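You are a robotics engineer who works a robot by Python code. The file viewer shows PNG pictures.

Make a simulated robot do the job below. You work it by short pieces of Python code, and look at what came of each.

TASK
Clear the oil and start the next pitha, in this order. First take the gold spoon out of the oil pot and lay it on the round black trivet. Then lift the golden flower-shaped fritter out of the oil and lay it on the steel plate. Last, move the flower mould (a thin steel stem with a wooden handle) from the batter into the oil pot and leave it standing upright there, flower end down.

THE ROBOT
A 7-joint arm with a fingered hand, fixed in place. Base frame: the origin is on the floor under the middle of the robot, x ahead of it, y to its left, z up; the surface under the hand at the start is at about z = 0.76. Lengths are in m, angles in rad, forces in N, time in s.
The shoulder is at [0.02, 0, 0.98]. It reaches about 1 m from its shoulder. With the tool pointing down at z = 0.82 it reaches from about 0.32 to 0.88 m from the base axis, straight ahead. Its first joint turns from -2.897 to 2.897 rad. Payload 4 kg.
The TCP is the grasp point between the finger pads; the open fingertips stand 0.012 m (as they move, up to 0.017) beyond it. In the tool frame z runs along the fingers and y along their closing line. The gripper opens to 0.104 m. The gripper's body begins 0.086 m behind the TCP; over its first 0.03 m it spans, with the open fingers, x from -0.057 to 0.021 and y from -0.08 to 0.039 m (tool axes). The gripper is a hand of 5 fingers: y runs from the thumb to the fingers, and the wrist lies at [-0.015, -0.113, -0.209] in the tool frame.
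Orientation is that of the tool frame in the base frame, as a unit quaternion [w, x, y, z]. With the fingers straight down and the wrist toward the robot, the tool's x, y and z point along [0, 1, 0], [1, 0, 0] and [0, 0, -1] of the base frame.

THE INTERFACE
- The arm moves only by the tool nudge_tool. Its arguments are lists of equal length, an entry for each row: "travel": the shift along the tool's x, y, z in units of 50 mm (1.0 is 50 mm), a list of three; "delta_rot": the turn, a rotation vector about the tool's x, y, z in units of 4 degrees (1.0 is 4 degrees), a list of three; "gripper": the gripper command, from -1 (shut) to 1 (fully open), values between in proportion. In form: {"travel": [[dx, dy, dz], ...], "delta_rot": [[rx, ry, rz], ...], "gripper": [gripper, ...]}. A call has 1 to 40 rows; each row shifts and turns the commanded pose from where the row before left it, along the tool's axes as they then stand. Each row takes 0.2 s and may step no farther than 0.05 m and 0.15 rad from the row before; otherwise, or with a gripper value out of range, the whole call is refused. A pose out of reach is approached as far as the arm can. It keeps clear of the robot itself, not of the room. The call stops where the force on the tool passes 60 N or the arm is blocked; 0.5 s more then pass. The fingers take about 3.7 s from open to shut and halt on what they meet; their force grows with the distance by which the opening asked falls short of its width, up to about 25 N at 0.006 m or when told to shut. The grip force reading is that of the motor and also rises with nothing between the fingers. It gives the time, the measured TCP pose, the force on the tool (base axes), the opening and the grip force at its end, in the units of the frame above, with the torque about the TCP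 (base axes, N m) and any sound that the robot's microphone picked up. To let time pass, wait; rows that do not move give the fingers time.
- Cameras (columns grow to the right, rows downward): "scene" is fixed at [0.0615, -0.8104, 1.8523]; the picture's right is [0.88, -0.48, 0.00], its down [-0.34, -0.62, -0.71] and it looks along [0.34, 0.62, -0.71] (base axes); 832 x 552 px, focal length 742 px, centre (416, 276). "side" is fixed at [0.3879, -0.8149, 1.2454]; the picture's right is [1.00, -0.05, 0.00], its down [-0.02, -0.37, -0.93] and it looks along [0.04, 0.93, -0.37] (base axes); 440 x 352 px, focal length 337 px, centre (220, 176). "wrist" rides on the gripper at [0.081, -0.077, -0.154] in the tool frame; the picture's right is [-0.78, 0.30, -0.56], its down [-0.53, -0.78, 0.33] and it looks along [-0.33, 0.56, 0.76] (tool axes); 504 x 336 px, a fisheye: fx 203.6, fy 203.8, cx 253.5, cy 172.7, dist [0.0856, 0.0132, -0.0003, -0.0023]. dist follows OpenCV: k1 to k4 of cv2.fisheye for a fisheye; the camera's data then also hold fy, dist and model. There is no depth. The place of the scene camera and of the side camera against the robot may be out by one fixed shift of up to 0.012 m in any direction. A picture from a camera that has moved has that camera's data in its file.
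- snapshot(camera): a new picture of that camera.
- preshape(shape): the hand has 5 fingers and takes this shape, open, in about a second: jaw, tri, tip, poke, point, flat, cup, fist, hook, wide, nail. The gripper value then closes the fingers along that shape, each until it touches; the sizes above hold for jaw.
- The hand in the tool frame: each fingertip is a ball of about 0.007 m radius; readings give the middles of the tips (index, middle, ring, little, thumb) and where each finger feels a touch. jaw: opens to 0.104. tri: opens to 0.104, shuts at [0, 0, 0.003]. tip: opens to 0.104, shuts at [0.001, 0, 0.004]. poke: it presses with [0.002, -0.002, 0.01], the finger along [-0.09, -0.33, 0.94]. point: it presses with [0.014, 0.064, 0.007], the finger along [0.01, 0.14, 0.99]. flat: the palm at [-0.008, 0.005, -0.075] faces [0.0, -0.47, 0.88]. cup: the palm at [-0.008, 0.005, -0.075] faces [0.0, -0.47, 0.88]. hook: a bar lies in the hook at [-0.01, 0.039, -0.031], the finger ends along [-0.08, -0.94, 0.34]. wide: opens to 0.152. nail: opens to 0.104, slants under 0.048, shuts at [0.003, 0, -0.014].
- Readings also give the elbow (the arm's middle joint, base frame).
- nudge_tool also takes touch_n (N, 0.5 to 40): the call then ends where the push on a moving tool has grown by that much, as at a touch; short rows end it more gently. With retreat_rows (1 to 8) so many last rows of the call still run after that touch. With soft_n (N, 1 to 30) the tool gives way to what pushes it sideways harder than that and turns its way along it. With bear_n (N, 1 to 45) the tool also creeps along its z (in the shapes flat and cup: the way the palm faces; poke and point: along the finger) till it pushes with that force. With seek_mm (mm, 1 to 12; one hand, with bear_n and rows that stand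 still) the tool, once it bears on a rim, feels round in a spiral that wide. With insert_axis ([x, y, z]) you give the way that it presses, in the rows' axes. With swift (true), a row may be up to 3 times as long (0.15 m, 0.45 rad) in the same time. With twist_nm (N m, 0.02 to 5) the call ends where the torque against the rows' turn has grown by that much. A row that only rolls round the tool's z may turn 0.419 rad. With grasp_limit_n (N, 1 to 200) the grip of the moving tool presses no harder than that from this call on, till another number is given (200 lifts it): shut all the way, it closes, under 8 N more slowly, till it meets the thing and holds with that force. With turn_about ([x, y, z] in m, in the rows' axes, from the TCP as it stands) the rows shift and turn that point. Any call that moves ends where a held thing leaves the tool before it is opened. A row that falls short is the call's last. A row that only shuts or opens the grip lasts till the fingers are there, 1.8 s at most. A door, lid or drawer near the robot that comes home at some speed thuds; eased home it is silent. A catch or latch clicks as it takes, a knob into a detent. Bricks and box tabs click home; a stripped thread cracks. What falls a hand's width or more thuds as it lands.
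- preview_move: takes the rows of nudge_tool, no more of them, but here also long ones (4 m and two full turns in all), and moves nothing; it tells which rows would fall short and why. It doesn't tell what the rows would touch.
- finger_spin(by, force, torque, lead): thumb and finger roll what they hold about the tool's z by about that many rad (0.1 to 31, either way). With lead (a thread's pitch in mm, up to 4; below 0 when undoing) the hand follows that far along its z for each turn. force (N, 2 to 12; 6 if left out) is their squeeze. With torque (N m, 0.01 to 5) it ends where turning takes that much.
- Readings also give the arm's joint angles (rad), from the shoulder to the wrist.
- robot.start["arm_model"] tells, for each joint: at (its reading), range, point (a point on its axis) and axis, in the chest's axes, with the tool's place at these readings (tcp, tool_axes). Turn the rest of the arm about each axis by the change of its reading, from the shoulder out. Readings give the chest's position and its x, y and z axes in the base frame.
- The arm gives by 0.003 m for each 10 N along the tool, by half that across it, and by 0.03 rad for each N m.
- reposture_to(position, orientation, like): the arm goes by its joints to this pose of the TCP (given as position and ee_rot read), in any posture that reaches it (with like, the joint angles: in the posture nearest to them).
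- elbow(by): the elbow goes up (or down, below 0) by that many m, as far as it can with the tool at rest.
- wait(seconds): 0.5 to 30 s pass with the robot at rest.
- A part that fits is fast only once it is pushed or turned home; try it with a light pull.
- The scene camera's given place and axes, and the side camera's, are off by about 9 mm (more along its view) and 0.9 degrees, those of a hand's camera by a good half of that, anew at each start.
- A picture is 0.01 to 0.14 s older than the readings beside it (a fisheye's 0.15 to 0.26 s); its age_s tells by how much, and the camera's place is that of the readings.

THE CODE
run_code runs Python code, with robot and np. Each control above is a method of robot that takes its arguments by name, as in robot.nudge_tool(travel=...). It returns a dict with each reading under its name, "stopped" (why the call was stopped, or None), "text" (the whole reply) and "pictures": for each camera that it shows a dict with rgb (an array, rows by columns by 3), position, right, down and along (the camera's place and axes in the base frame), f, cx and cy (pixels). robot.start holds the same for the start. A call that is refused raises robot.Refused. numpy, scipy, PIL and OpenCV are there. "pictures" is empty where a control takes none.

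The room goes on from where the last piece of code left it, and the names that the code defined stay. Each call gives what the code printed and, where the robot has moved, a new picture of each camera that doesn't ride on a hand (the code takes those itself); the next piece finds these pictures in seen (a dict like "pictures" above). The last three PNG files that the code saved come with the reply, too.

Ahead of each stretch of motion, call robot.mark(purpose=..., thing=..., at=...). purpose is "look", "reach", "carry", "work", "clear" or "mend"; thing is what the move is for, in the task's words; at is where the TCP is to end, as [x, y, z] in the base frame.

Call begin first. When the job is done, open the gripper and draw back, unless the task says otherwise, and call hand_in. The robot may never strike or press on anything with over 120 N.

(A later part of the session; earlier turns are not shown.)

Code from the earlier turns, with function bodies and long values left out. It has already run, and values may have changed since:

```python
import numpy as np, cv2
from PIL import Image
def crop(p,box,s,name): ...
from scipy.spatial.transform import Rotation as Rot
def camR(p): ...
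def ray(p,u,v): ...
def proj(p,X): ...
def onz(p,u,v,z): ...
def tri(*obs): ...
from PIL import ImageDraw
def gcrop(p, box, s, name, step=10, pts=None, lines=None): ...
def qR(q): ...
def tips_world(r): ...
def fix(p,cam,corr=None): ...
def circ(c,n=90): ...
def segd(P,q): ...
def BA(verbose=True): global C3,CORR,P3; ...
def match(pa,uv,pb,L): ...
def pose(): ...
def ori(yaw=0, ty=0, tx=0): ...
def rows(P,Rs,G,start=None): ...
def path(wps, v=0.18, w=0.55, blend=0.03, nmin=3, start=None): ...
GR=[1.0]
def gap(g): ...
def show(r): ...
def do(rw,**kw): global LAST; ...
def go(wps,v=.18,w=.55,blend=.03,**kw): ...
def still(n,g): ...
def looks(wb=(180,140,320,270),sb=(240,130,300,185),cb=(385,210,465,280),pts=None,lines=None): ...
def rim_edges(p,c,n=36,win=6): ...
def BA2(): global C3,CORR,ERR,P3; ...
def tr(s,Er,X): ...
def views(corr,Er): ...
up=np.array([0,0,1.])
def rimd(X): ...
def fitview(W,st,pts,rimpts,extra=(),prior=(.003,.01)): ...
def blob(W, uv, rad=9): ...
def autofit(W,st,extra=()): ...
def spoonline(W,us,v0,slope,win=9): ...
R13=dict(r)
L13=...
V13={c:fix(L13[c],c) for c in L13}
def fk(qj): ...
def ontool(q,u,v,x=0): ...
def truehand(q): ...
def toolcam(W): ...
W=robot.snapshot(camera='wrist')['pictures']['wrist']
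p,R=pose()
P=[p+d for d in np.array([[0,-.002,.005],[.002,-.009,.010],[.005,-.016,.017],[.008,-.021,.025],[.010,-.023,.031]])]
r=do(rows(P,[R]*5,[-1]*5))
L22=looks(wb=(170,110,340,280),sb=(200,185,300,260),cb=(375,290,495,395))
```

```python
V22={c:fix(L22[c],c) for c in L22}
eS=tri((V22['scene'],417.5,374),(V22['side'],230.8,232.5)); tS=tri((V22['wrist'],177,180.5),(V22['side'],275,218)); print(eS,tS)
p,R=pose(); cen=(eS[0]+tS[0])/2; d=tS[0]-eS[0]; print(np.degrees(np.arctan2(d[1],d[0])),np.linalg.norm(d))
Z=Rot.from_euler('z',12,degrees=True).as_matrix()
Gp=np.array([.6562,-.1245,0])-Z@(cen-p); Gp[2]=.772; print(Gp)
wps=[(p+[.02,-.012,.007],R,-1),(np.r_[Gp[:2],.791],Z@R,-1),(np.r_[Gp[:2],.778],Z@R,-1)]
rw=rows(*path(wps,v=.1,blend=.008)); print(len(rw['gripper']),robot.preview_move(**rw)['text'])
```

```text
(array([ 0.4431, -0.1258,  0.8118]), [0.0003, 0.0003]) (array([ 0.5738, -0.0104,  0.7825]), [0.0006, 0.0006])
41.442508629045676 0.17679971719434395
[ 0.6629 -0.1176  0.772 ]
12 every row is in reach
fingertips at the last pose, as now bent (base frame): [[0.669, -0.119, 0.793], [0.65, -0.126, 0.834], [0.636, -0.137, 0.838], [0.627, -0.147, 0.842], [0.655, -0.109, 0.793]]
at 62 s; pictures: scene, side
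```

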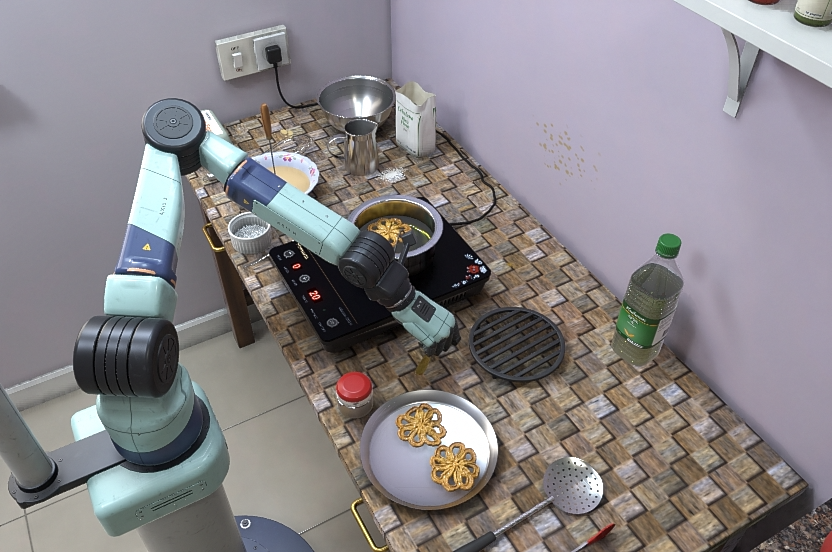

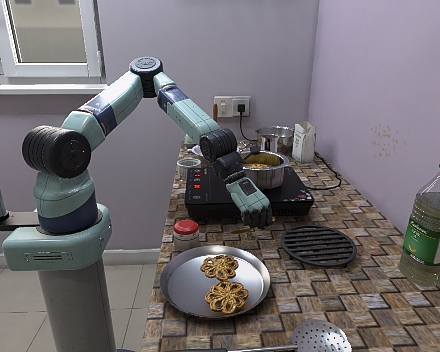

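```python
Gp[:2]-=.004*np.array([np.cos(np.radians(53)),np.sin(np.radians(53))])
robot.mark(purpose='carry',thing='gold spoon',at=[Gp[0],Gp[1],.769])
wps=[(p+[.018,-.012,.015],R,-1),(np.r_[Gp[:2],.799],Z@R,-1),(np.r_[Gp[:2],.776],Z@R,-1)]
r=go(wps,v=.1,blend=.01)
if not r['stopped']:
    p,R=pose()
    r=do(rows([p-up*d for d in (.003,.0055,.0075)],[R]*3,[-1]*3),touch_n=1.5)
R23=dict(r)
L23=looks(wb=(140,100,340,300),sb=(270,195,365,275),cb=(455,285,580,390))
```

```text
time: 65.5
position: [0.6599, -0.1209, 0.7763]
ee_rot: [-0.023, 0.915, 0.399, 0.055]
ft_force: [1.0, -0.1, -0.8]
torque: [0.0, -0.03, 0.01]
finger_gap: 0.0
gripper_force: 5.1
shape: nail
fingertips: [[0.0034, 0.0052, -0.0144], [-0.008, -0.0023, -0.0562], [-0.0263, -0.0049, -0.0646], [-0.0366, -0.0061, -0.0691], [0.0032, -0.0108, -0.0141]]
touch: [[0.0001, -0.0005, -0.0085], -, -, -, [-0.0003, -0.0057, -0.0067]]
joint angles: [2.545, -1.234, 1.92, 1.585, 1.51, 0.62, -0.264]
elbow: [0.3174, 0.1999, 1.1038]
joints allow a turn about the tool's z of: [1.745, -1.396]
chest position: [-0.0002, -0.0001, 0.9798]
chest axes: [[1.0, 0.0, 0.0], [0.0, 1.0, 0.0], [0.0, 0.0, 1.0]]
time: 66.8
position: [0.6596, -0.1218, 0.7722]
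ee_rot: [-0.023, 0.915, 0.399, 0.055]
ft_force: [0.0, 0.0, 0.3]
torque: [0.0, 0.0, 0.0]
finger_gap: 0.0
gripper_force: 4.9
shape: nail
fingertips: [[0.0036, 0.0052, -0.0126], [-0.008, -0.0023, -0.0562], [-0.0263, -0.0049, -0.0646], [-0.0366, -0.0061, -0.0691], [0.0028, -0.0111, -0.0146]]
touch: [[0.0, -0.0004, -0.0079], -, -, -, [0.0005, -0.006, -0.0075]]
joint angles: [2.55, -1.239, 1.925, 1.58, 1.517, 0.614, -0.265]
elbow: [0.3177, 0.2001, 1.1021]
joints allow a turn about the tool's z of: [1.745, -1.396]
chest position: [-0.0002, -0.0001, 0.9798]
chest axes: [[1.0, 0.0, 0.0], [0.0, 1.0, 0.0], [0.0, 0.0, 1.0]]
stopped in row 3: the force on the tool changed by as much as was asked; the commanded pose now lies on the row's line, as far along as the tool got
at 67 s; pictures: scene, side, w.png, b.png, a.png
```

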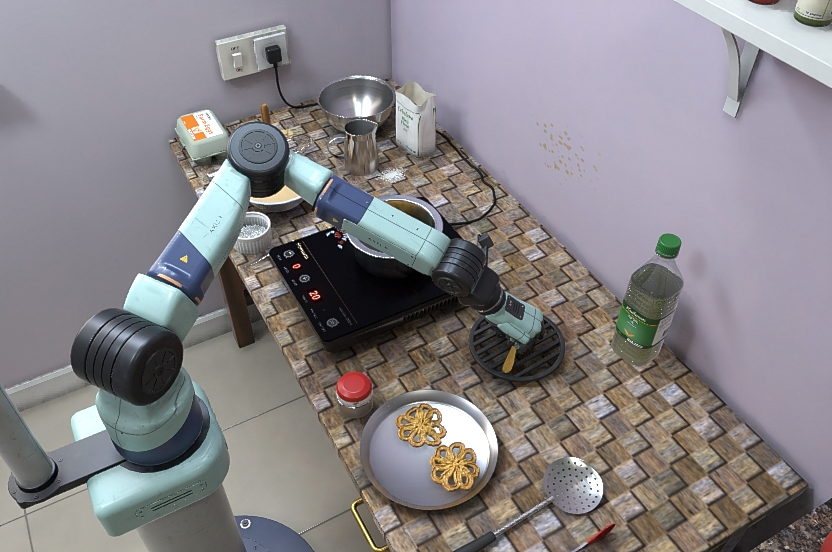

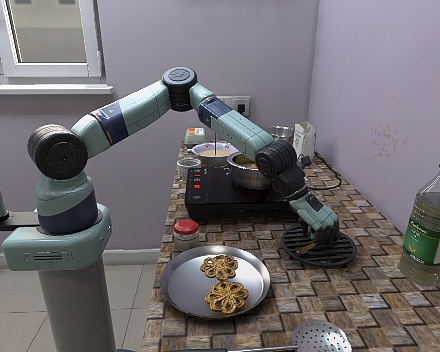

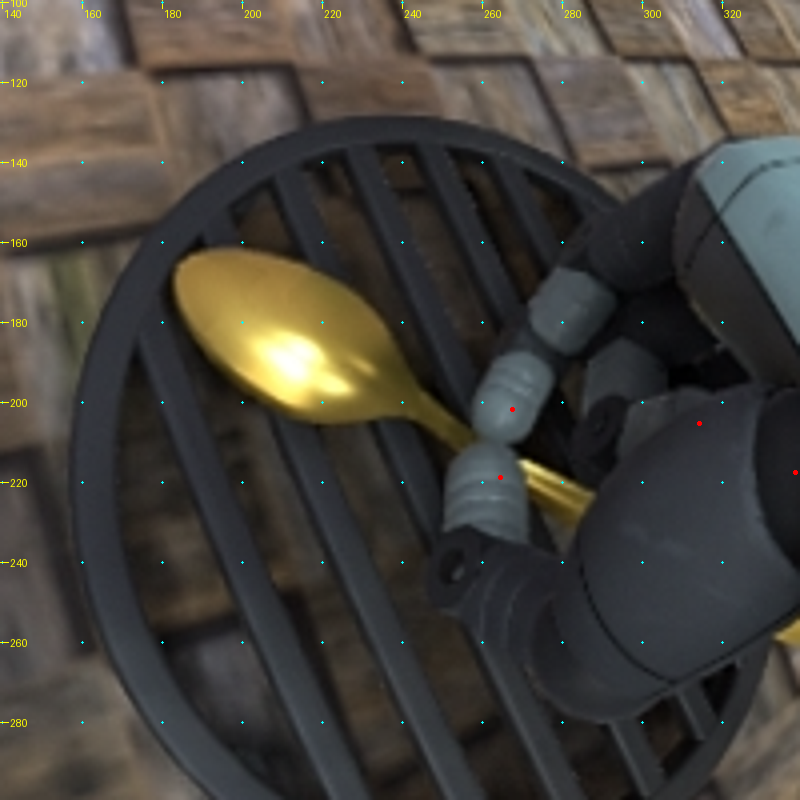

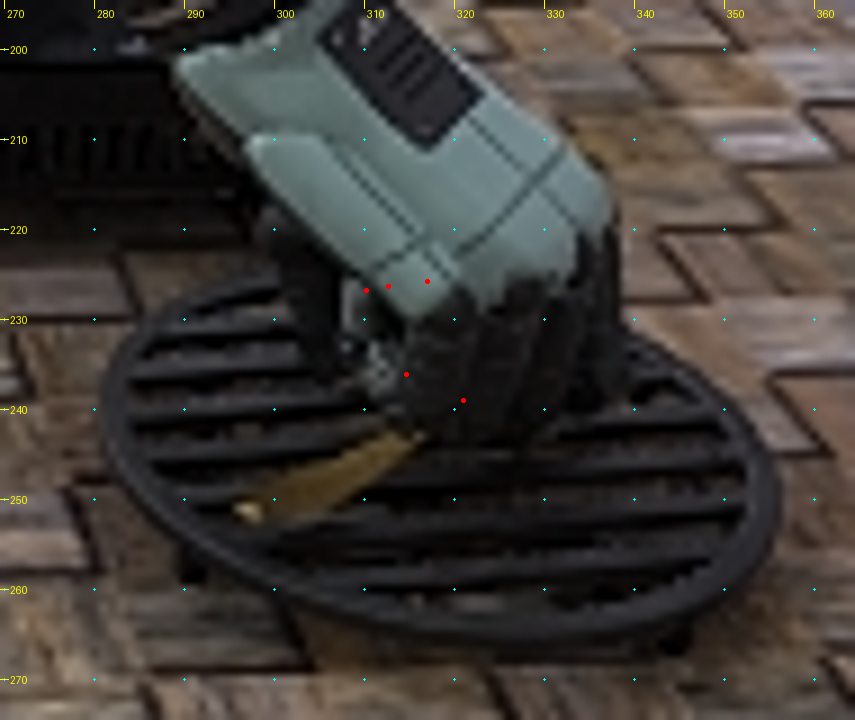

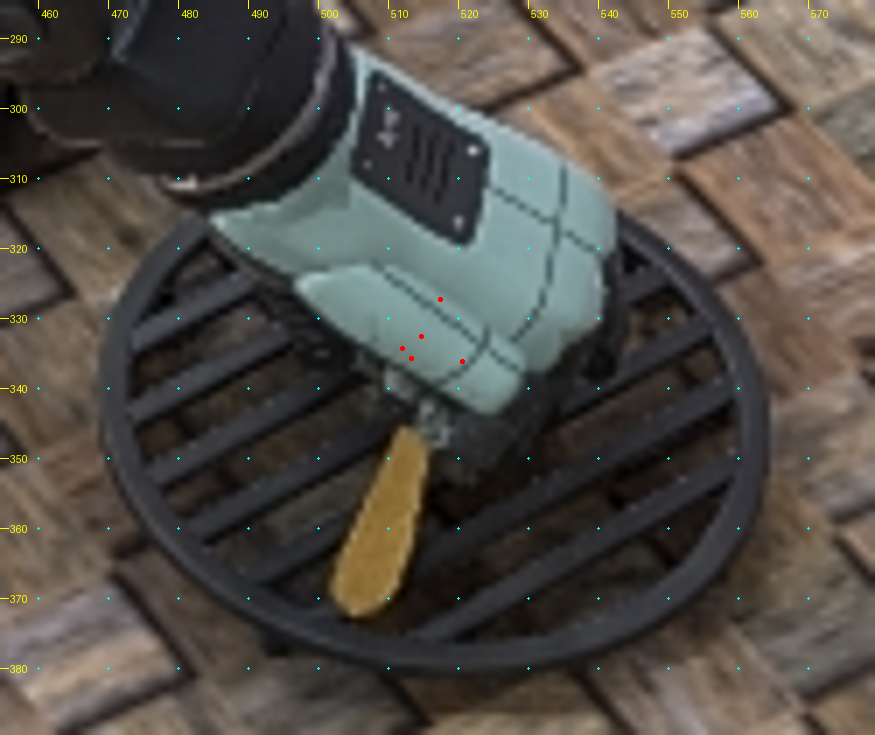

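```python
p,R=pose()
tg=p+[-.008,.012,.09]
robot.mark(purpose='clear',thing='gold spoon',at=tg.tolist())
r=do(still(1,gap(.026)))
r=go([(p+.04*up,R,gap(.03)),(tg,ori(-32,5),gap(.055))],v=.12,blend=.02); R24=dict(r)
L24=looks(wb=(100,80,340,320),sb=(270,195,365,275),cb=(455,285,580,390))
gcrop(fix(L24['scene'],'scene'),(345,195,445,265),11,'c.png')
```

```text
time: 68.2
position: [0.6595, -0.1219, 0.7722]
ee_rot: [-0.023, 0.915, 0.399, 0.055]
ft_force: [-0.3, 0.3, -0.2]
mean force: [0.07, 0.05, -0.01]
torque: [0.02, 0.01, 0.03]
finger_gap: 0.0251
gripper_force: 0.1
shape: nail
fingertips: [[0.0022, 0.0198, -0.0135], [-0.0086, -0.0045, -0.0468], [-0.0242, -0.0065, -0.0563], [-0.0361, -0.0072, -0.0612], [0.0024, -0.0211, -0.0146]]
joint angles: [2.55, -1.239, 1.925, 1.58, 1.517, 0.614, -0.265]
elbow: [0.3177, 0.2001, 1.1021]
joints allow a turn about the tool's z of: [1.745, -1.396]
chest position: [-0.0002, -0.0001, 0.9798]
chest axes: [[1.0, 0.0, 0.0], [0.0, 1.0, 0.0], [0.0, 0.0, 1.0]]
time: 70.0
position: [0.652, -0.107, 0.8599]
ee_rot: [-0.023, 0.873, 0.485, 0.04]
ft_force: [0.2, -0.9, -0.4]
torque: [0.01, 0.0, 0.01]
finger_gap: 0.055
gripper_force: 0.0
shape: nail
fingertips: [[-0.0005, 0.0341, -0.0075], [-0.0086, -0.0045, -0.0468], [-0.0244, -0.0072, -0.0551], [-0.0361, -0.0072, -0.0612], [0.0001, -0.0363, -0.0093]]
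joint angles: [2.517, -1.072, 1.848, 1.595, 1.421, 0.737, -0.442]
elbow: [0.2895, 0.1968, 1.1612]
joints allow a turn about the tool's z of: [1.92, -1.396]
chest position: [-0.0002, -0.0001, 0.9798]
chest axes: [[1.0, 0.0, 0.0], [0.0, 1.0, 0.0], [0.0, 0.0, 1.0]]
at 70 s; pictures: scene, side, b.png, a.png, c.png
```

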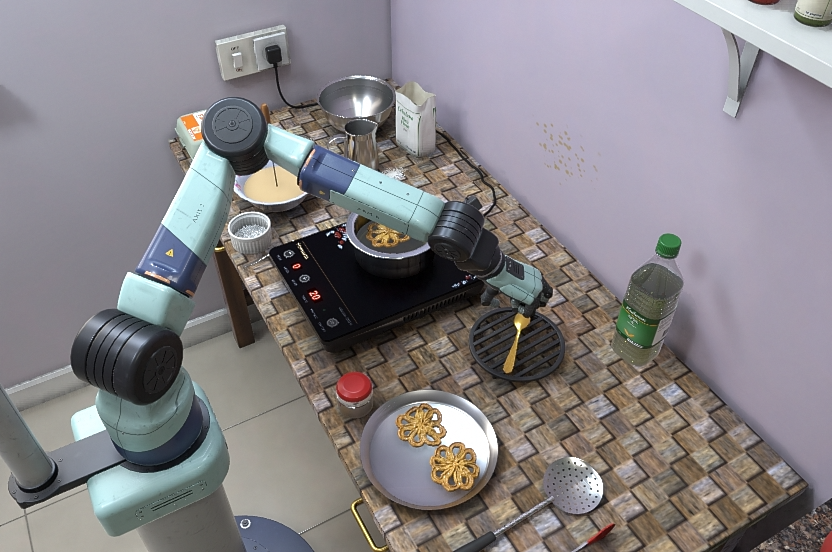

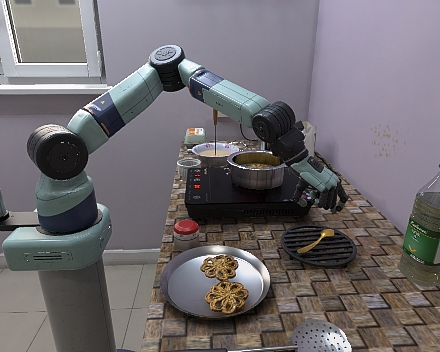

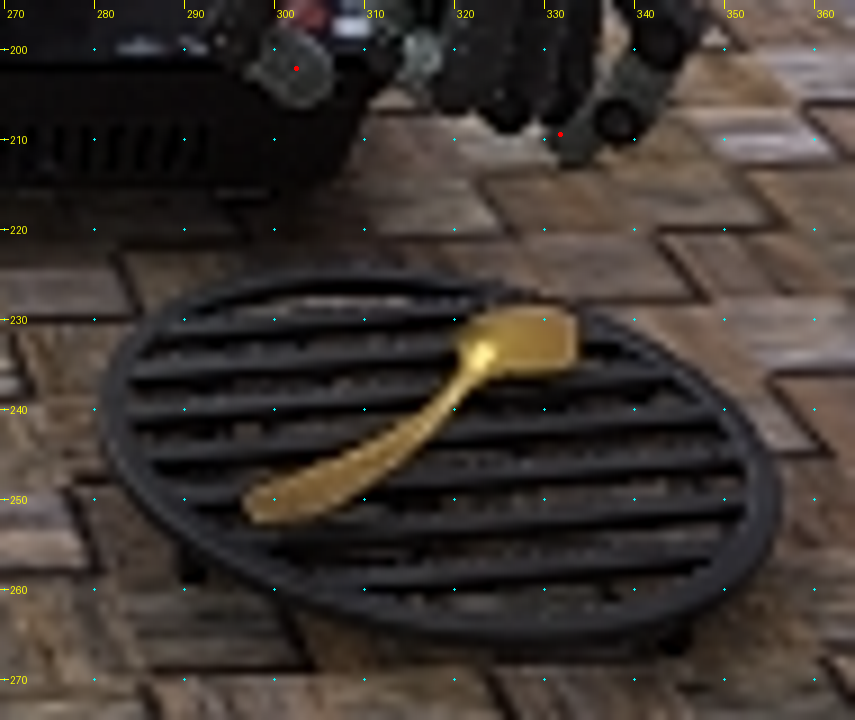

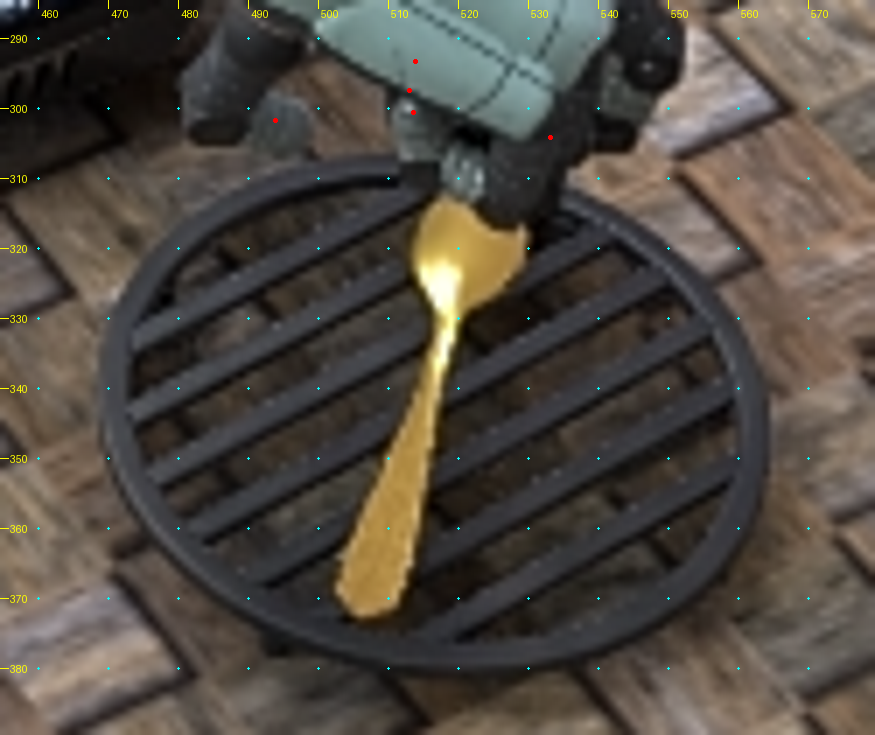

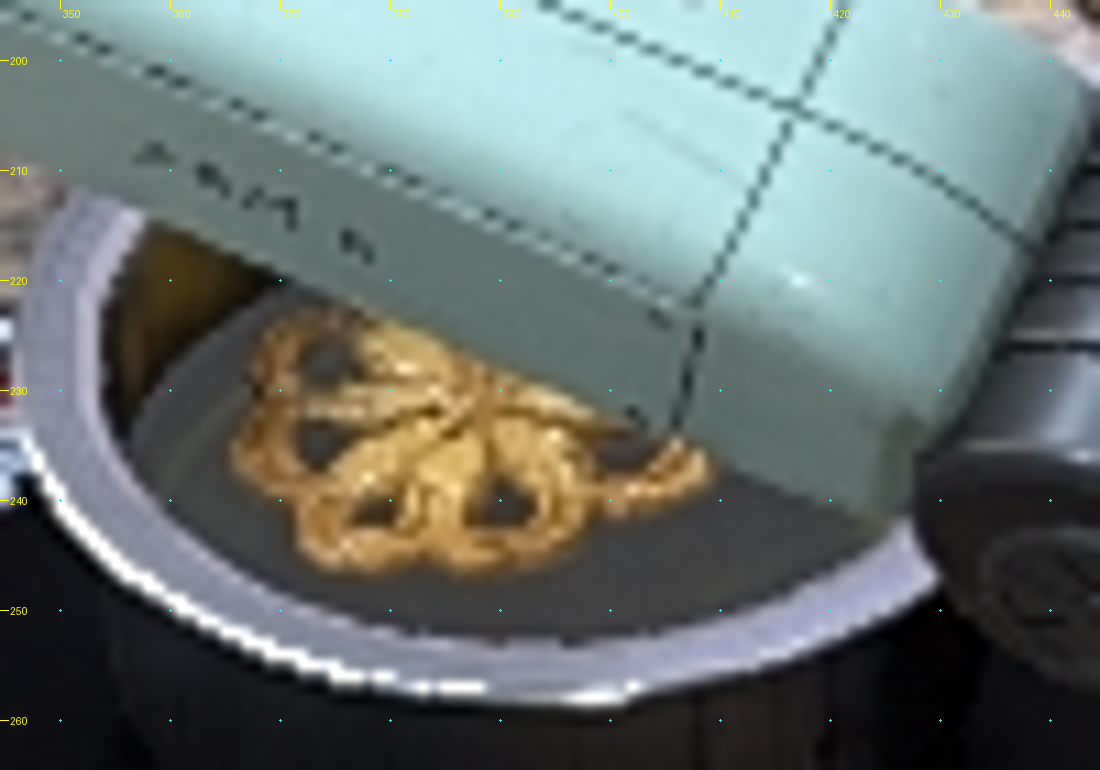

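```python
def topview(q,c,half,z,n=700,circles=(),pts=None):
    # picture: right = -y, up = +x
    a=np.linspace(half,-half,n); X,Y=np.meshgrid(c[0]+a,c[1]+a,indexing='ij')
    uv=proj(q,np.c_[X.ravel(),Y.ravel(),np.full(n*n,z)]).astype(np.float32).reshape(n,n,2)
    im=Image.fromarray(cv2.remap(q['rgb'],uv[...,0],uv[...,1],cv2.INTER_CUBIC)); d=ImageDraw.Draw(im)
    f=lambda x,y:((c[1]+half-y)/(2*half)*(n-1),(c[0]+half-x)/(2*half)*(n-1))
    for x in np.arange(np.ceil((c[0]-half)*50)/50,c[0]+half,.02):
        d.text((2,f(x,0)[1]-5),'%.2f'%x,fill=(255,255,0))
        for y in np.arange(np.ceil((c[1]-half)*50)/50,c[1]+half,.02):
            u,v=f(x,y); d.ellipse([u-1.5,v-1.5,u+1.5,v+1.5],fill=(0,255,255)); d.text((u-10,2),'%.2f'%y,fill=(255,255,0))
    for x,y,r_ in circles: d.ellipse([*f(x+r_,y+r_),*f(x-r_,y-r_)],outline=(0,255,0))
    return np.array(im)
q13,e13=autofit(L13['wrist'],R13)
pc=C3['rim'][:2]
Image.fromarray(np.hstack([topview(q13,pc,.09,.856,circles=[(*pc,.0775)]),topview(V13['scene'],pc,.09,.856,circles=[(*pc,.0775)])])).save('a.png')
plc=C3['plate'][:2]
Image.fromarray(np.hstack([topview(fix(L24['scene'],'scene'),plc,.13,.765,circles=[(*plc,.1)]),topview(fix(L24['side'],'side'),plc,.13,.765,circles=[(*plc,.1)])])).save('b.png')
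```

```text
{'leaf': (np.float64(60.98275862068966), np.float64(145.74137931034483)), 'sl': (np.float64(86.4090909090909), np.float64(99.72727272727273)), 'rfl': (np.float64(60.81818181818182), np.float64(133.0909090909091))} 24
err [ 0.0011 -0.0008 -0.0011 -0.017  -0.0031  0.0046] rms 0.6975471106260666
at 70 s; pictures: a.png, b.png
```

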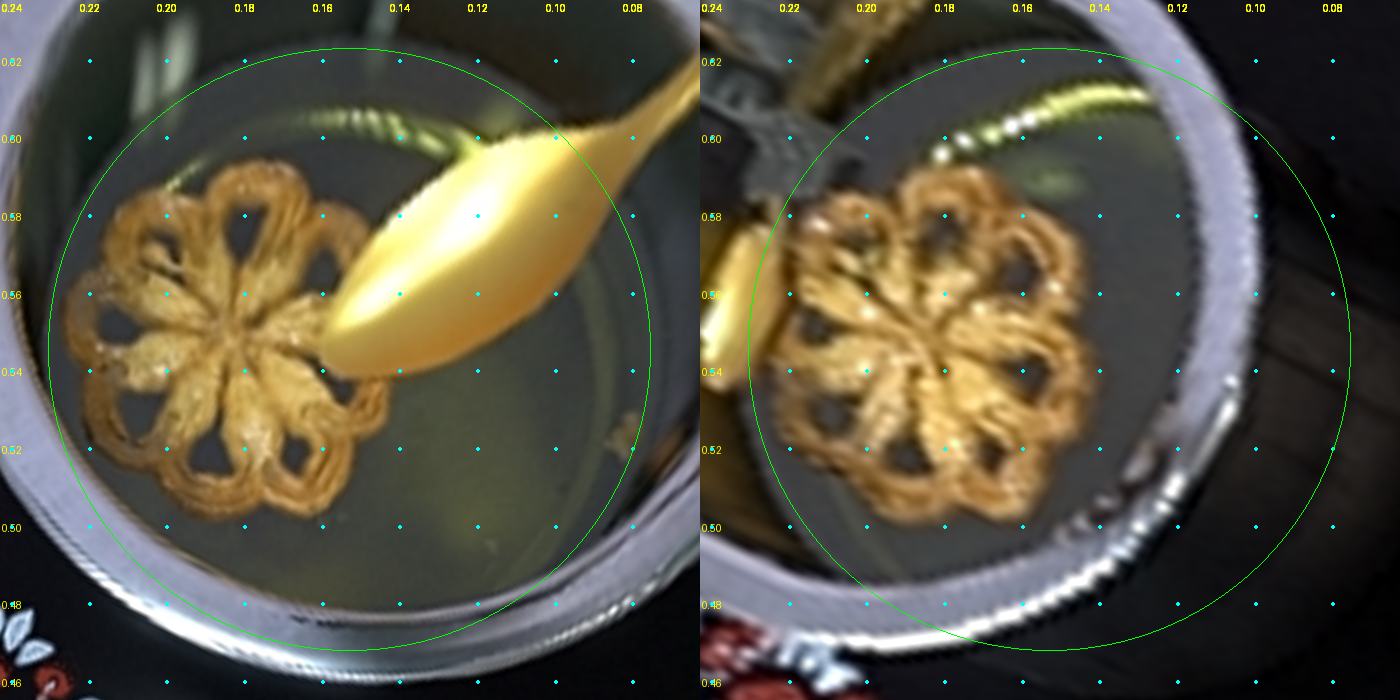

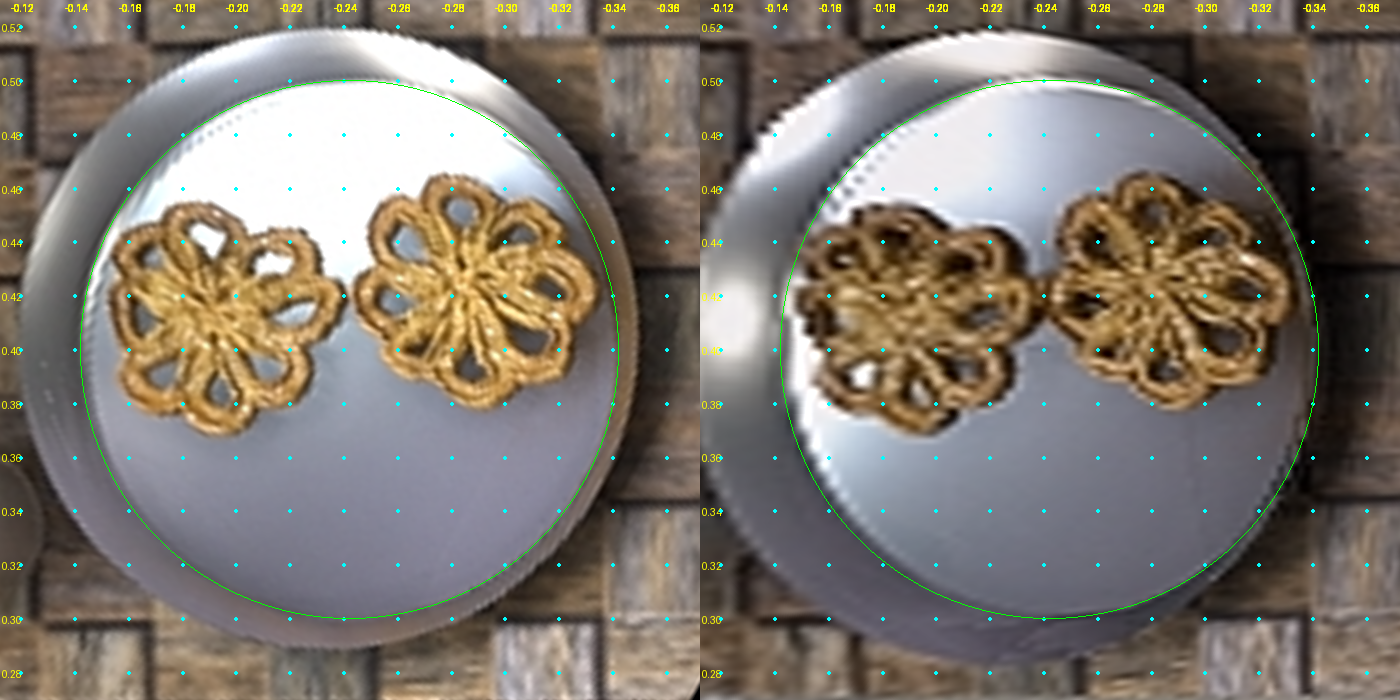

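```python
Rf=ori(-18); Hf=np.array([.547,.179,.922])
print(robot.preview_move(**rows([np.array([.6,.02,.95]),Hf,Hf-.07*up,Hf+.02*up,np.array([.42,-.06,.94]),np.array([.347,-.251,.86]),np.array([.347,-.251,.77])],[ori(-22),Rf,Rf,Rf,ori(-50),ori(-75),ori(-75)],[1]*7))['text'])
robot.mark(purpose='reach',thing='golden flower-shaped fritter',at=[.547,.179,.853])
r=robot.preshape(shape='tri'); LAST=r; GR[0]=1.
r=go([([.615,-.01,.945],ori(-24),gap(.099)),(Hf+.035*up,Rf,gap(.099)),(Hf,Rf,gap(.099))],v=.18,blend=.035); R25=dict(r)
L25=looks(wb=(100,80,400,336),sb=(220,115,300,185),cb=(335,165,455,270),lines=[circ(C3['rim'])])
gcrop(fix(L25['wrist'],'wrist'),(60,60,400,336),3,'w.png',step=20,pts=[P3[k] for k in ('leaf','sl','dt','rfl')],lines=[circ(C3['rim']),circ(C3['rimin'])])
```

```text
every row is in reach
fingertips at the last pose, as now bent (base frame): [[0.356, -0.286, 0.779], [0.338, -0.25, 0.818], [0.321, -0.252, 0.826], [0.31, -0.254, 0.833], [0.338, -0.218, 0.781]]
time: 74.2
position: [0.5475, 0.1794, 0.9214]
ee_rot: [0.001, 0.811, 0.584, -0.003]
ft_force: [-0.7, 0.5, -0.9]
torque: [-0.01, -0.01, 0.0]
finger_gap: 0.0971
gripper_force: 0.2
shape: tri
fingertips: [[0.0087, 0.0561, 0.0038], [-0.0095, 0.0575, 0.0036], [-0.0244, -0.0072, -0.0551], [-0.0361, -0.0072, -0.0612], [0.0004, -0.0565, 0.0024]]
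joint angles: [1.749, -1.107, 1.536, 1.754, 1.129, 0.876, -0.047]
elbow: [0.0791, 0.3333, 1.1509]
joints allow a turn about the tool's z of: [2.269, -3.142]
chest position: [-0.0002, -0.0001, 0.9798]
chest axes: [[1.0, 0.0, 0.0], [0.0, 1.0, 0.0], [0.0, 0.0, 1.0]]
at 74 s; pictures: scene, side, b.png, a.png, w.png
```

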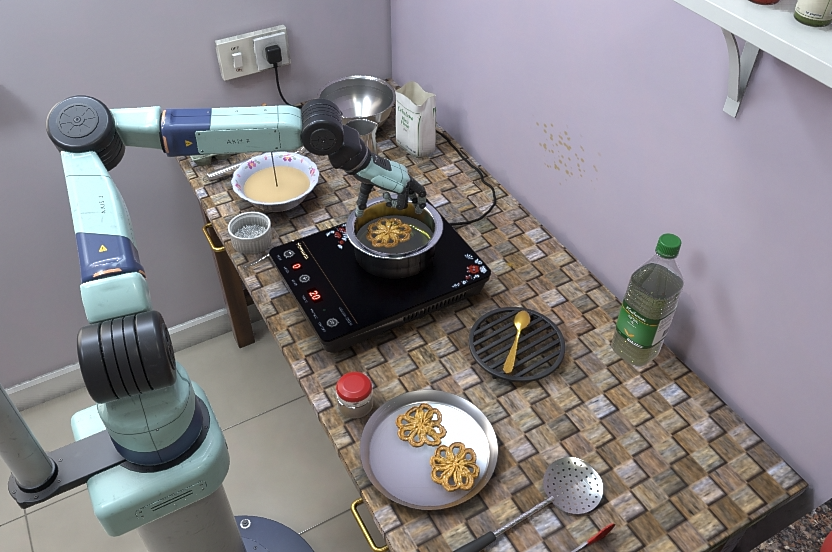

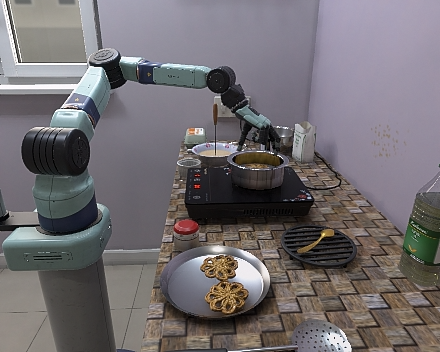

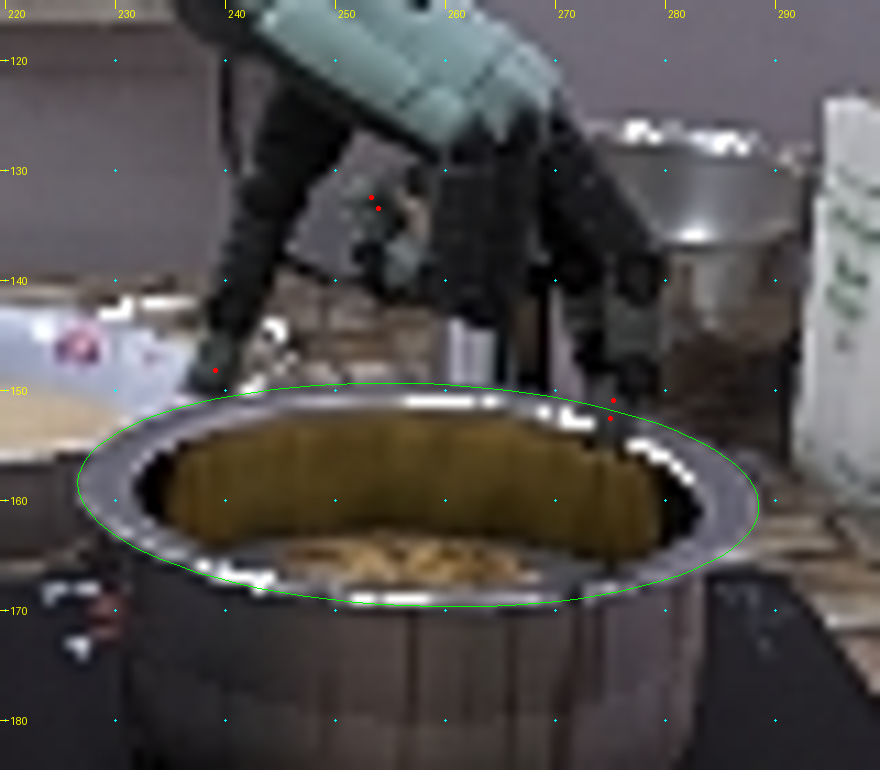

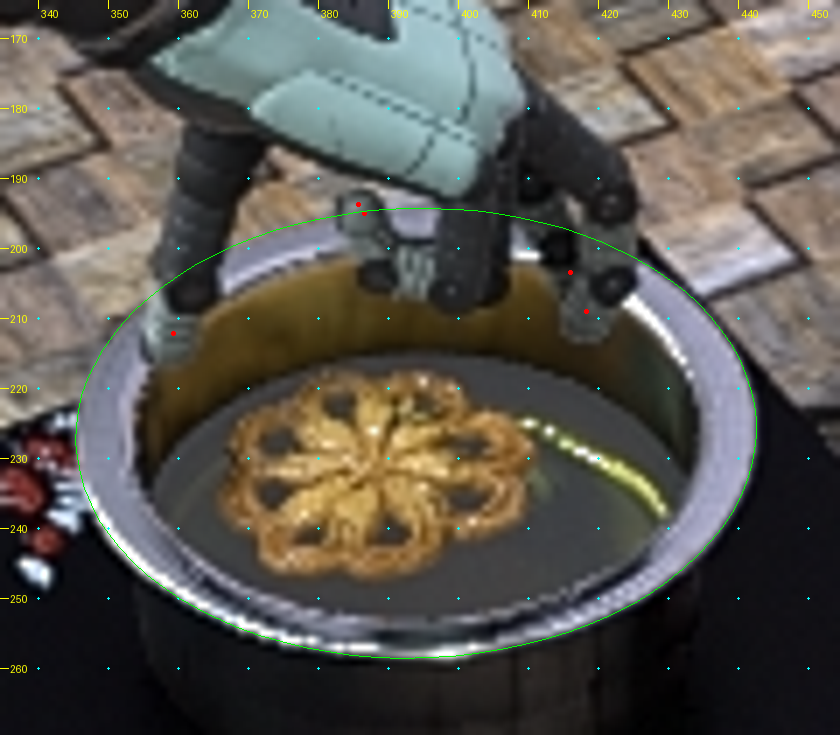

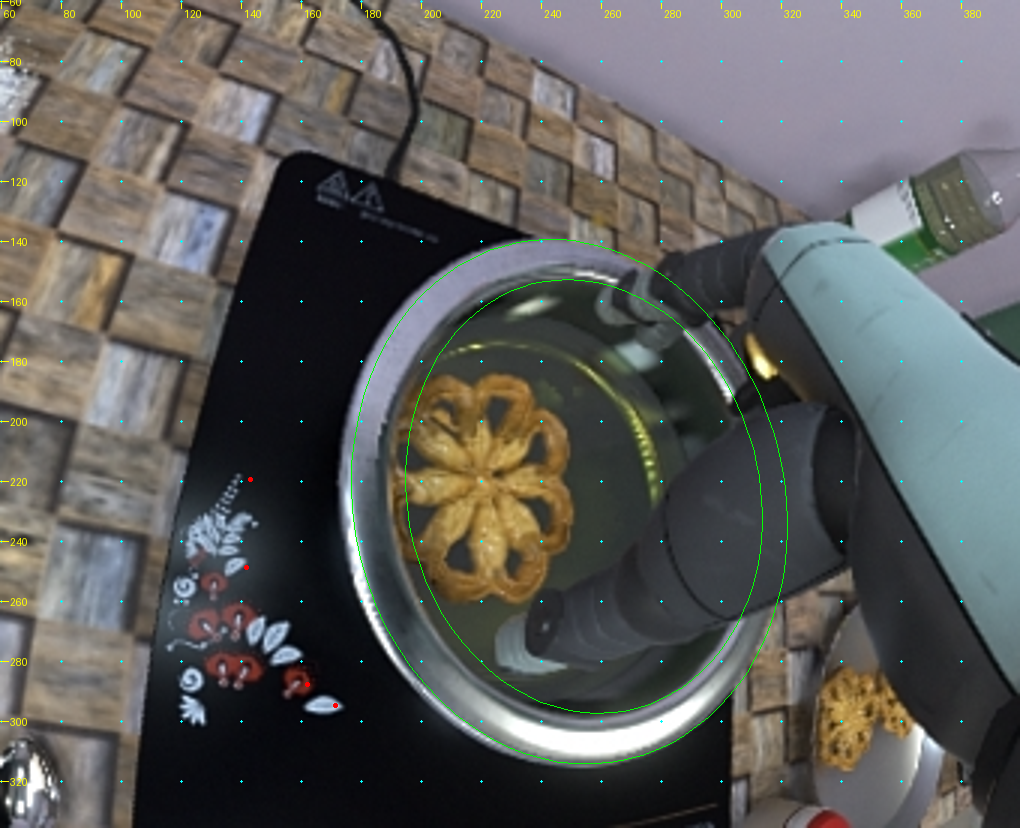

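```python
V25={c:fix(L25[c],c) for c in L25}
q25,e25=fitview(L25['wrist'],R25,{'leaf':(167.3,294.5),'sl':(137.5,248.3),'rfl':(158.3,286.5),'dt':(139.3,218)},{'rim':rim_edges(V25['wrist'],C3['rim'],n=48,win=8)},prior=(.002,.007))
pt,Rr=truehand(q25); p,R=pose(); print(pt,p,Rot.from_matrix(R.T@Rr).as_rotvec())
print('centre',tri((q25,220,220),(V25['scene'],387.3,231)))
for nm,a,b in (('mid DIP',(422,205),(278,148.5)),('mid PIP',(422,193),(277.3,139))): print(nm,Rr.T@(tri((V25['scene'],*a),(V25['side'],*b))[0]-pt))
tc=toolcam(L25['wrist'])
def ontool2(u,v,x):
    o,d=ray(tc,u,v); return o+d*(x-o[0])/d[0]
print('index DIP',ontool2(271,157,.012),'PIP',ontool2(288,152,.013), proj(tc,np.array(R25['fingertips'])[[0,1,4]]))
n=700; half=.09
TV=topview(V25['scene'],pc,half,.856); hsv=cv2.cvtColor(TV,cv2.COLOR_RGB2HSV)
a=np.linspace(half,-half,n); X,Y=np.meshgrid(pc[0]+a,pc[1]+a,indexing='ij')
m=((hsv[...,1]>75)&(hsv[...,2]>85)&(hsv[...,0]<26)&(np.hypot(X-.547,Y-.184)<.053)).astype(np.uint8)
cs,_=cv2.findContours(cv2.morphologyEx(m,cv2.MORPH_OPEN,np.ones((7,7))),cv2.RETR_EXTERNAL,cv2.CHAIN_APPROX_NONE); cs=max(cs,key=cv2.contourArea)
hull=cv2.convexHull(cs)[:,0]; HP=np.c_[pc[0]+a[hull[:,1]],pc[1]+a[hull[:,0]]].astype(np.float32); print('centroid',HP.mean(0))
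def clear(x,y,psi,g):
    h=g/2+.0075; Q=ori(psi); T=lambda v:(np.array([x,y,0])+Q@v)[:2]
    tips=[(T([0,-h,0]),.008),(T([.009,h,0]),.007),(T([-.009,h,0]),.007)]
    fr=[-cv2.pointPolygonTest(HP*1000,tuple(map(float,t*1000)),True)/1000-r_ for t,r_ in tips]
    wall=[.0775-np.linalg.norm(t-pc)-r_ for t,r_ in [(T([0,-h-.001,0]),.0085),(T([.011,h+.008,0]),.0075),(T([-.009,h+.009,0]),.0075)]]
    return np.array(fr),np.array(wall)
for psi in (-8,-14,-18,-22,-26):
    best=[]
    for off in (.002,.005,.008):
        Q=ori(psi); b=None
        for s_ in np.arange(-.008,.008,.0005):
            for g in np.arange(.09,.104,.001):
                c=np.array([.547,.1835,0])-off*Q[:,0]+s_*Q[:,1]; fr,wl_=clear(c[0],c[1],psi,g); sc_=min(fr.min(),wl_.min())
                if b is None or sc_>b[0]: b=(round(sc_,4),off,c[:2],round(g,3),fr,wl_)
        print(psi,b)
TV2=TV.copy(); cv2.polylines(TV2,[hull],True,(255,0,0),1)
Image.fromarray(np.hstack([topview(q25,pc,.09,.856,circles=[(*pc,.0775)]),TV2])).save('a.png')
```

```text
err [ 0.0008 -0.0033 -0.     -0.0037  0.0022  0.0081] rms 0.4855653336070193
[0.5473 0.1765 0.9216] [0.5475 0.1794 0.9214] [ 0.0002 -0.0053 -0.0092]
centre (array([0.5465, 0.1847, 0.8582]), [0.0003, 0.0003])
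mid DIP [-0.0125  0.064  -0.0106]
mid PIP [-0.0161  0.0618 -0.0417]
index DIP [ 0.012   0.0527 -0.0104] PIP [ 0.013   0.0429 -0.0389] [[265.7741 161.5226]
 [278.8367 169.9124]
 [235.6352 272.7146]]
centroid [0.546  0.1797]
-8 (np.float64(-0.0006), 0.002, array([0.5462, 0.1816]), np.float64(0.093), array([ 0.0002, -0.0002,  0.0001]), array([ 0.0041, -0.0006,  0.0073]))
-8 (np.float64(0.0002), 0.005, array([0.5438, 0.1789]), np.float64(0.099), array([0.0056, 0.0003, 0.0021]), array([0.0007, 0.0002, 0.0072]))
-8 (np.float64(0.0008), 0.008, array([0.5464, 0.1755]), np.float64(0.095), array([0.0011, 0.001 , 0.0043]), array([0.0065, 0.0008, 0.007 ]))
-14 (np.float64(0.0009), 0.002, array([0.5465, 0.1816]), np.float64(0.095), array([0.001 , 0.0009, 0.0024]), array([0.001 , 0.0011, 0.0091]))
-14 (np.float64(0.0013), 0.005, array([0.5463, 0.1785]), np.float64(0.097), array([0.0013, 0.0021, 0.0049]), array([0.0017, 0.0014, 0.0085]))
-14 (np.float64(0.0022), 0.008, array([0.5455, 0.1756]), np.float64(0.098), array([0.0022, 0.0023, 0.0065]), array([0.0023, 0.0025, 0.0087]))
-18 (np.float64(0.0002), 0.002, array([0.5483, 0.181 ]), np.float64(0.097), array([0.0005, 0.0038, 0.0059]), array([0.0002, 0.0006, 0.0083]))
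-18 (np.float64(0.0008), 0.005, array([0.5478, 0.178 ]), np.float64(0.099), array([0.0008, 0.0049, 0.0082]), array([0.0009, 0.0009, 0.0077]))
-18 (np.float64(0.0013), 0.008, array([0.545 , 0.1757]), np.float64(0.096), array([0.0013, 0.0013, 0.0059]), array([0.0014, 0.0054, 0.0118]))
-22 (np.float64(-0.0003), 0.002, array([0.5472, 0.1813]), np.float64(0.092), array([-0.0003,  0.0002,  0.0029]), array([-0.    ,  0.0055,  0.0138]))
-22 (np.float64(0.0001), 0.005, array([0.5493, 0.1772]), np.float64(0.101), array([0.0003, 0.008 , 0.0114]), array([0.0001, 0.0004, 0.0069]))
-22 (np.float64(0.0006), 0.008, array([0.5482, 0.1744]), np.float64(0.102), array([0.0007, 0.0086, 0.0126]), array([0.0006, 0.0014, 0.007 ]))
-26 (np.float64(-0.0006), 0.002, array([0.5475, 0.181 ]), np.float64(0.091), array([-0.0006,  0.0003,  0.003 ]), array([-0.0006,  0.0075,  0.0159]))
-26 (np.float64(-0.0005), 0.005, array([0.5507, 0.1762]), np.float64(0.102), array([-0.0005,  0.0109,  0.0138]), array([-0.    ,  0.0003,  0.0066]))
-26 (np.float64(-0.0001), 0.008, array([0.5489, 0.1737]), np.float64(0.103), array([0.0003, 0.0112, 0.0144]), array([-0.0001,  0.0017,  0.0072]))
at 74 s; pictures: a.png
```

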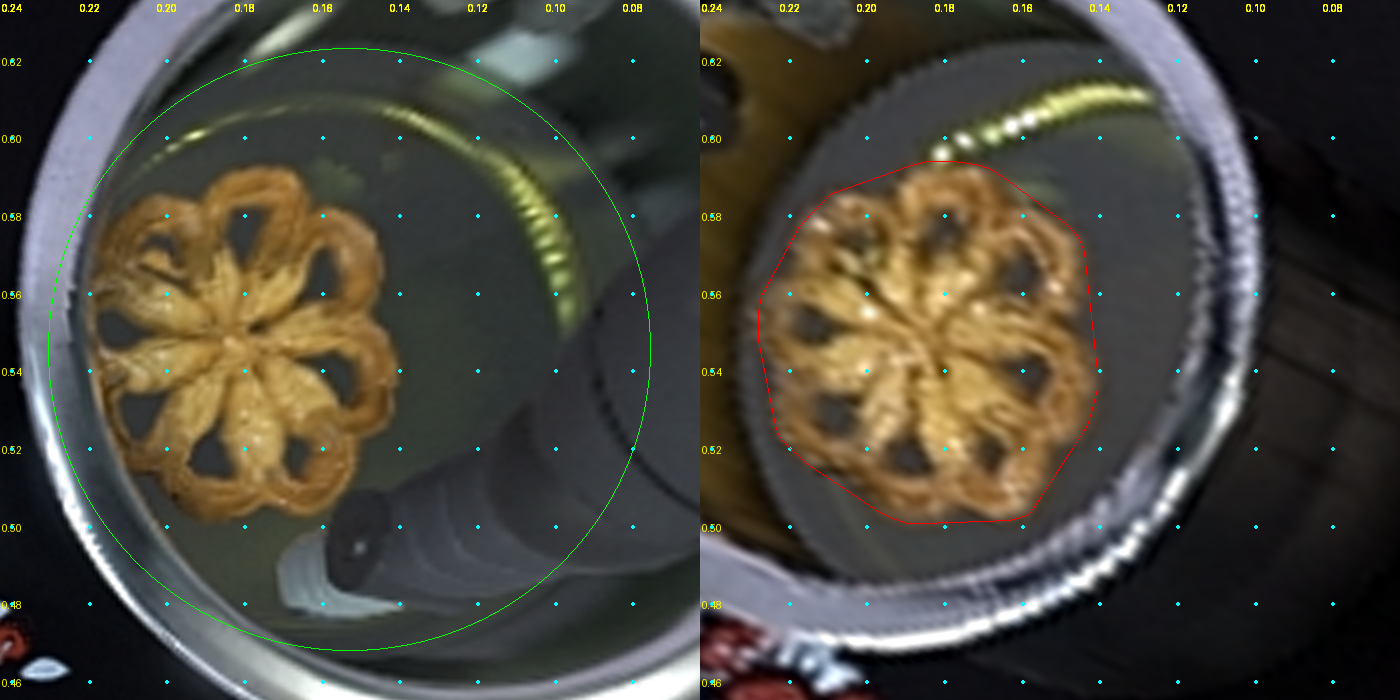

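```python
Q=ori(-14); Rf=ori(-14,0,-4); c0=np.array([.5468,.1838,0])
for off,g in ((.013,.099),(.008,.097),(.004,.094)):
    c=c0-off*Q[:,0]; print(off,c,clear(c[0],c[1],-14,g))
A=c0-.013*Q[:,0]+.0005*Q[:,1]; B=c0-.004*Q[:,0]+.0005*Q[:,1]
robot.mark(purpose='reach',thing='golden flower-shaped fritter',at=(B+.8515*up).tolist())
P,Rs,G=path([(A+.905*up,Rf,gap(.099)),(A+.8525*up,Rf,gap(.099)),(B+.8515*up,Rf,gap(.095))],v=.05,w=.3,blend=.005,start=(pt,Rr))
r=do(rows(P,Rs,G,start=(pt,Rr)),touch_n=3); R26=dict(r)
L26=looks(wb=(140,90,380,320),sb=(220,125,300,185),cb=(335,185,455,270),lines=[circ(C3['rim'])])
```

```text
0.013 [0.5437 0.1712 0.    ] (array([0.0046, 0.0022, 0.0081]), array([0.0025, 0.0049, 0.0098]))
0.008 [0.5449 0.176  0.    ] (array([0.0024, 0.001 , 0.0053]), array([0.0019, 0.0035, 0.0099]))
0.004 [0.5458 0.1799 0.    ] (array([ 0.0007, -0.    ,  0.0023]), array([0.0019, 0.0027, 0.0103]))
time: 78.0
position: [0.5469, 0.1816, 0.8524]
ee_rot: [0.027, 0.79, 0.612, 0.024]
ft_force: [-0.7, 0.0, -0.1]
torque: [0.0, 0.0, 0.02]
finger_gap: 0.092
gripper_force: 0.1
shape: tri
fingertips: [[0.01, 0.0557, 0.0045], [-0.0086, 0.0552, 0.0036], [-0.0244, -0.0072, -0.0551], [-0.0361, -0.0072, -0.0612], [-0.0003, -0.0545, 0.002]]
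joint angles: [1.74, -1.131, 1.698, 1.871, 1.342, 0.627, -0.236]
elbow: [0.0778, 0.3405, 1.1406]
joints allow a turn about the tool's z of: [2.793, -3.316]
chest position: [-0.0002, -0.0001, 0.9798]
chest axes: [[1.0, 0.0, 0.0], [0.0, 1.0, 0.0], [0.0, 0.0, 1.0]]
at 78 s; pictures: scene, side, w.png, b.png, a.png
```

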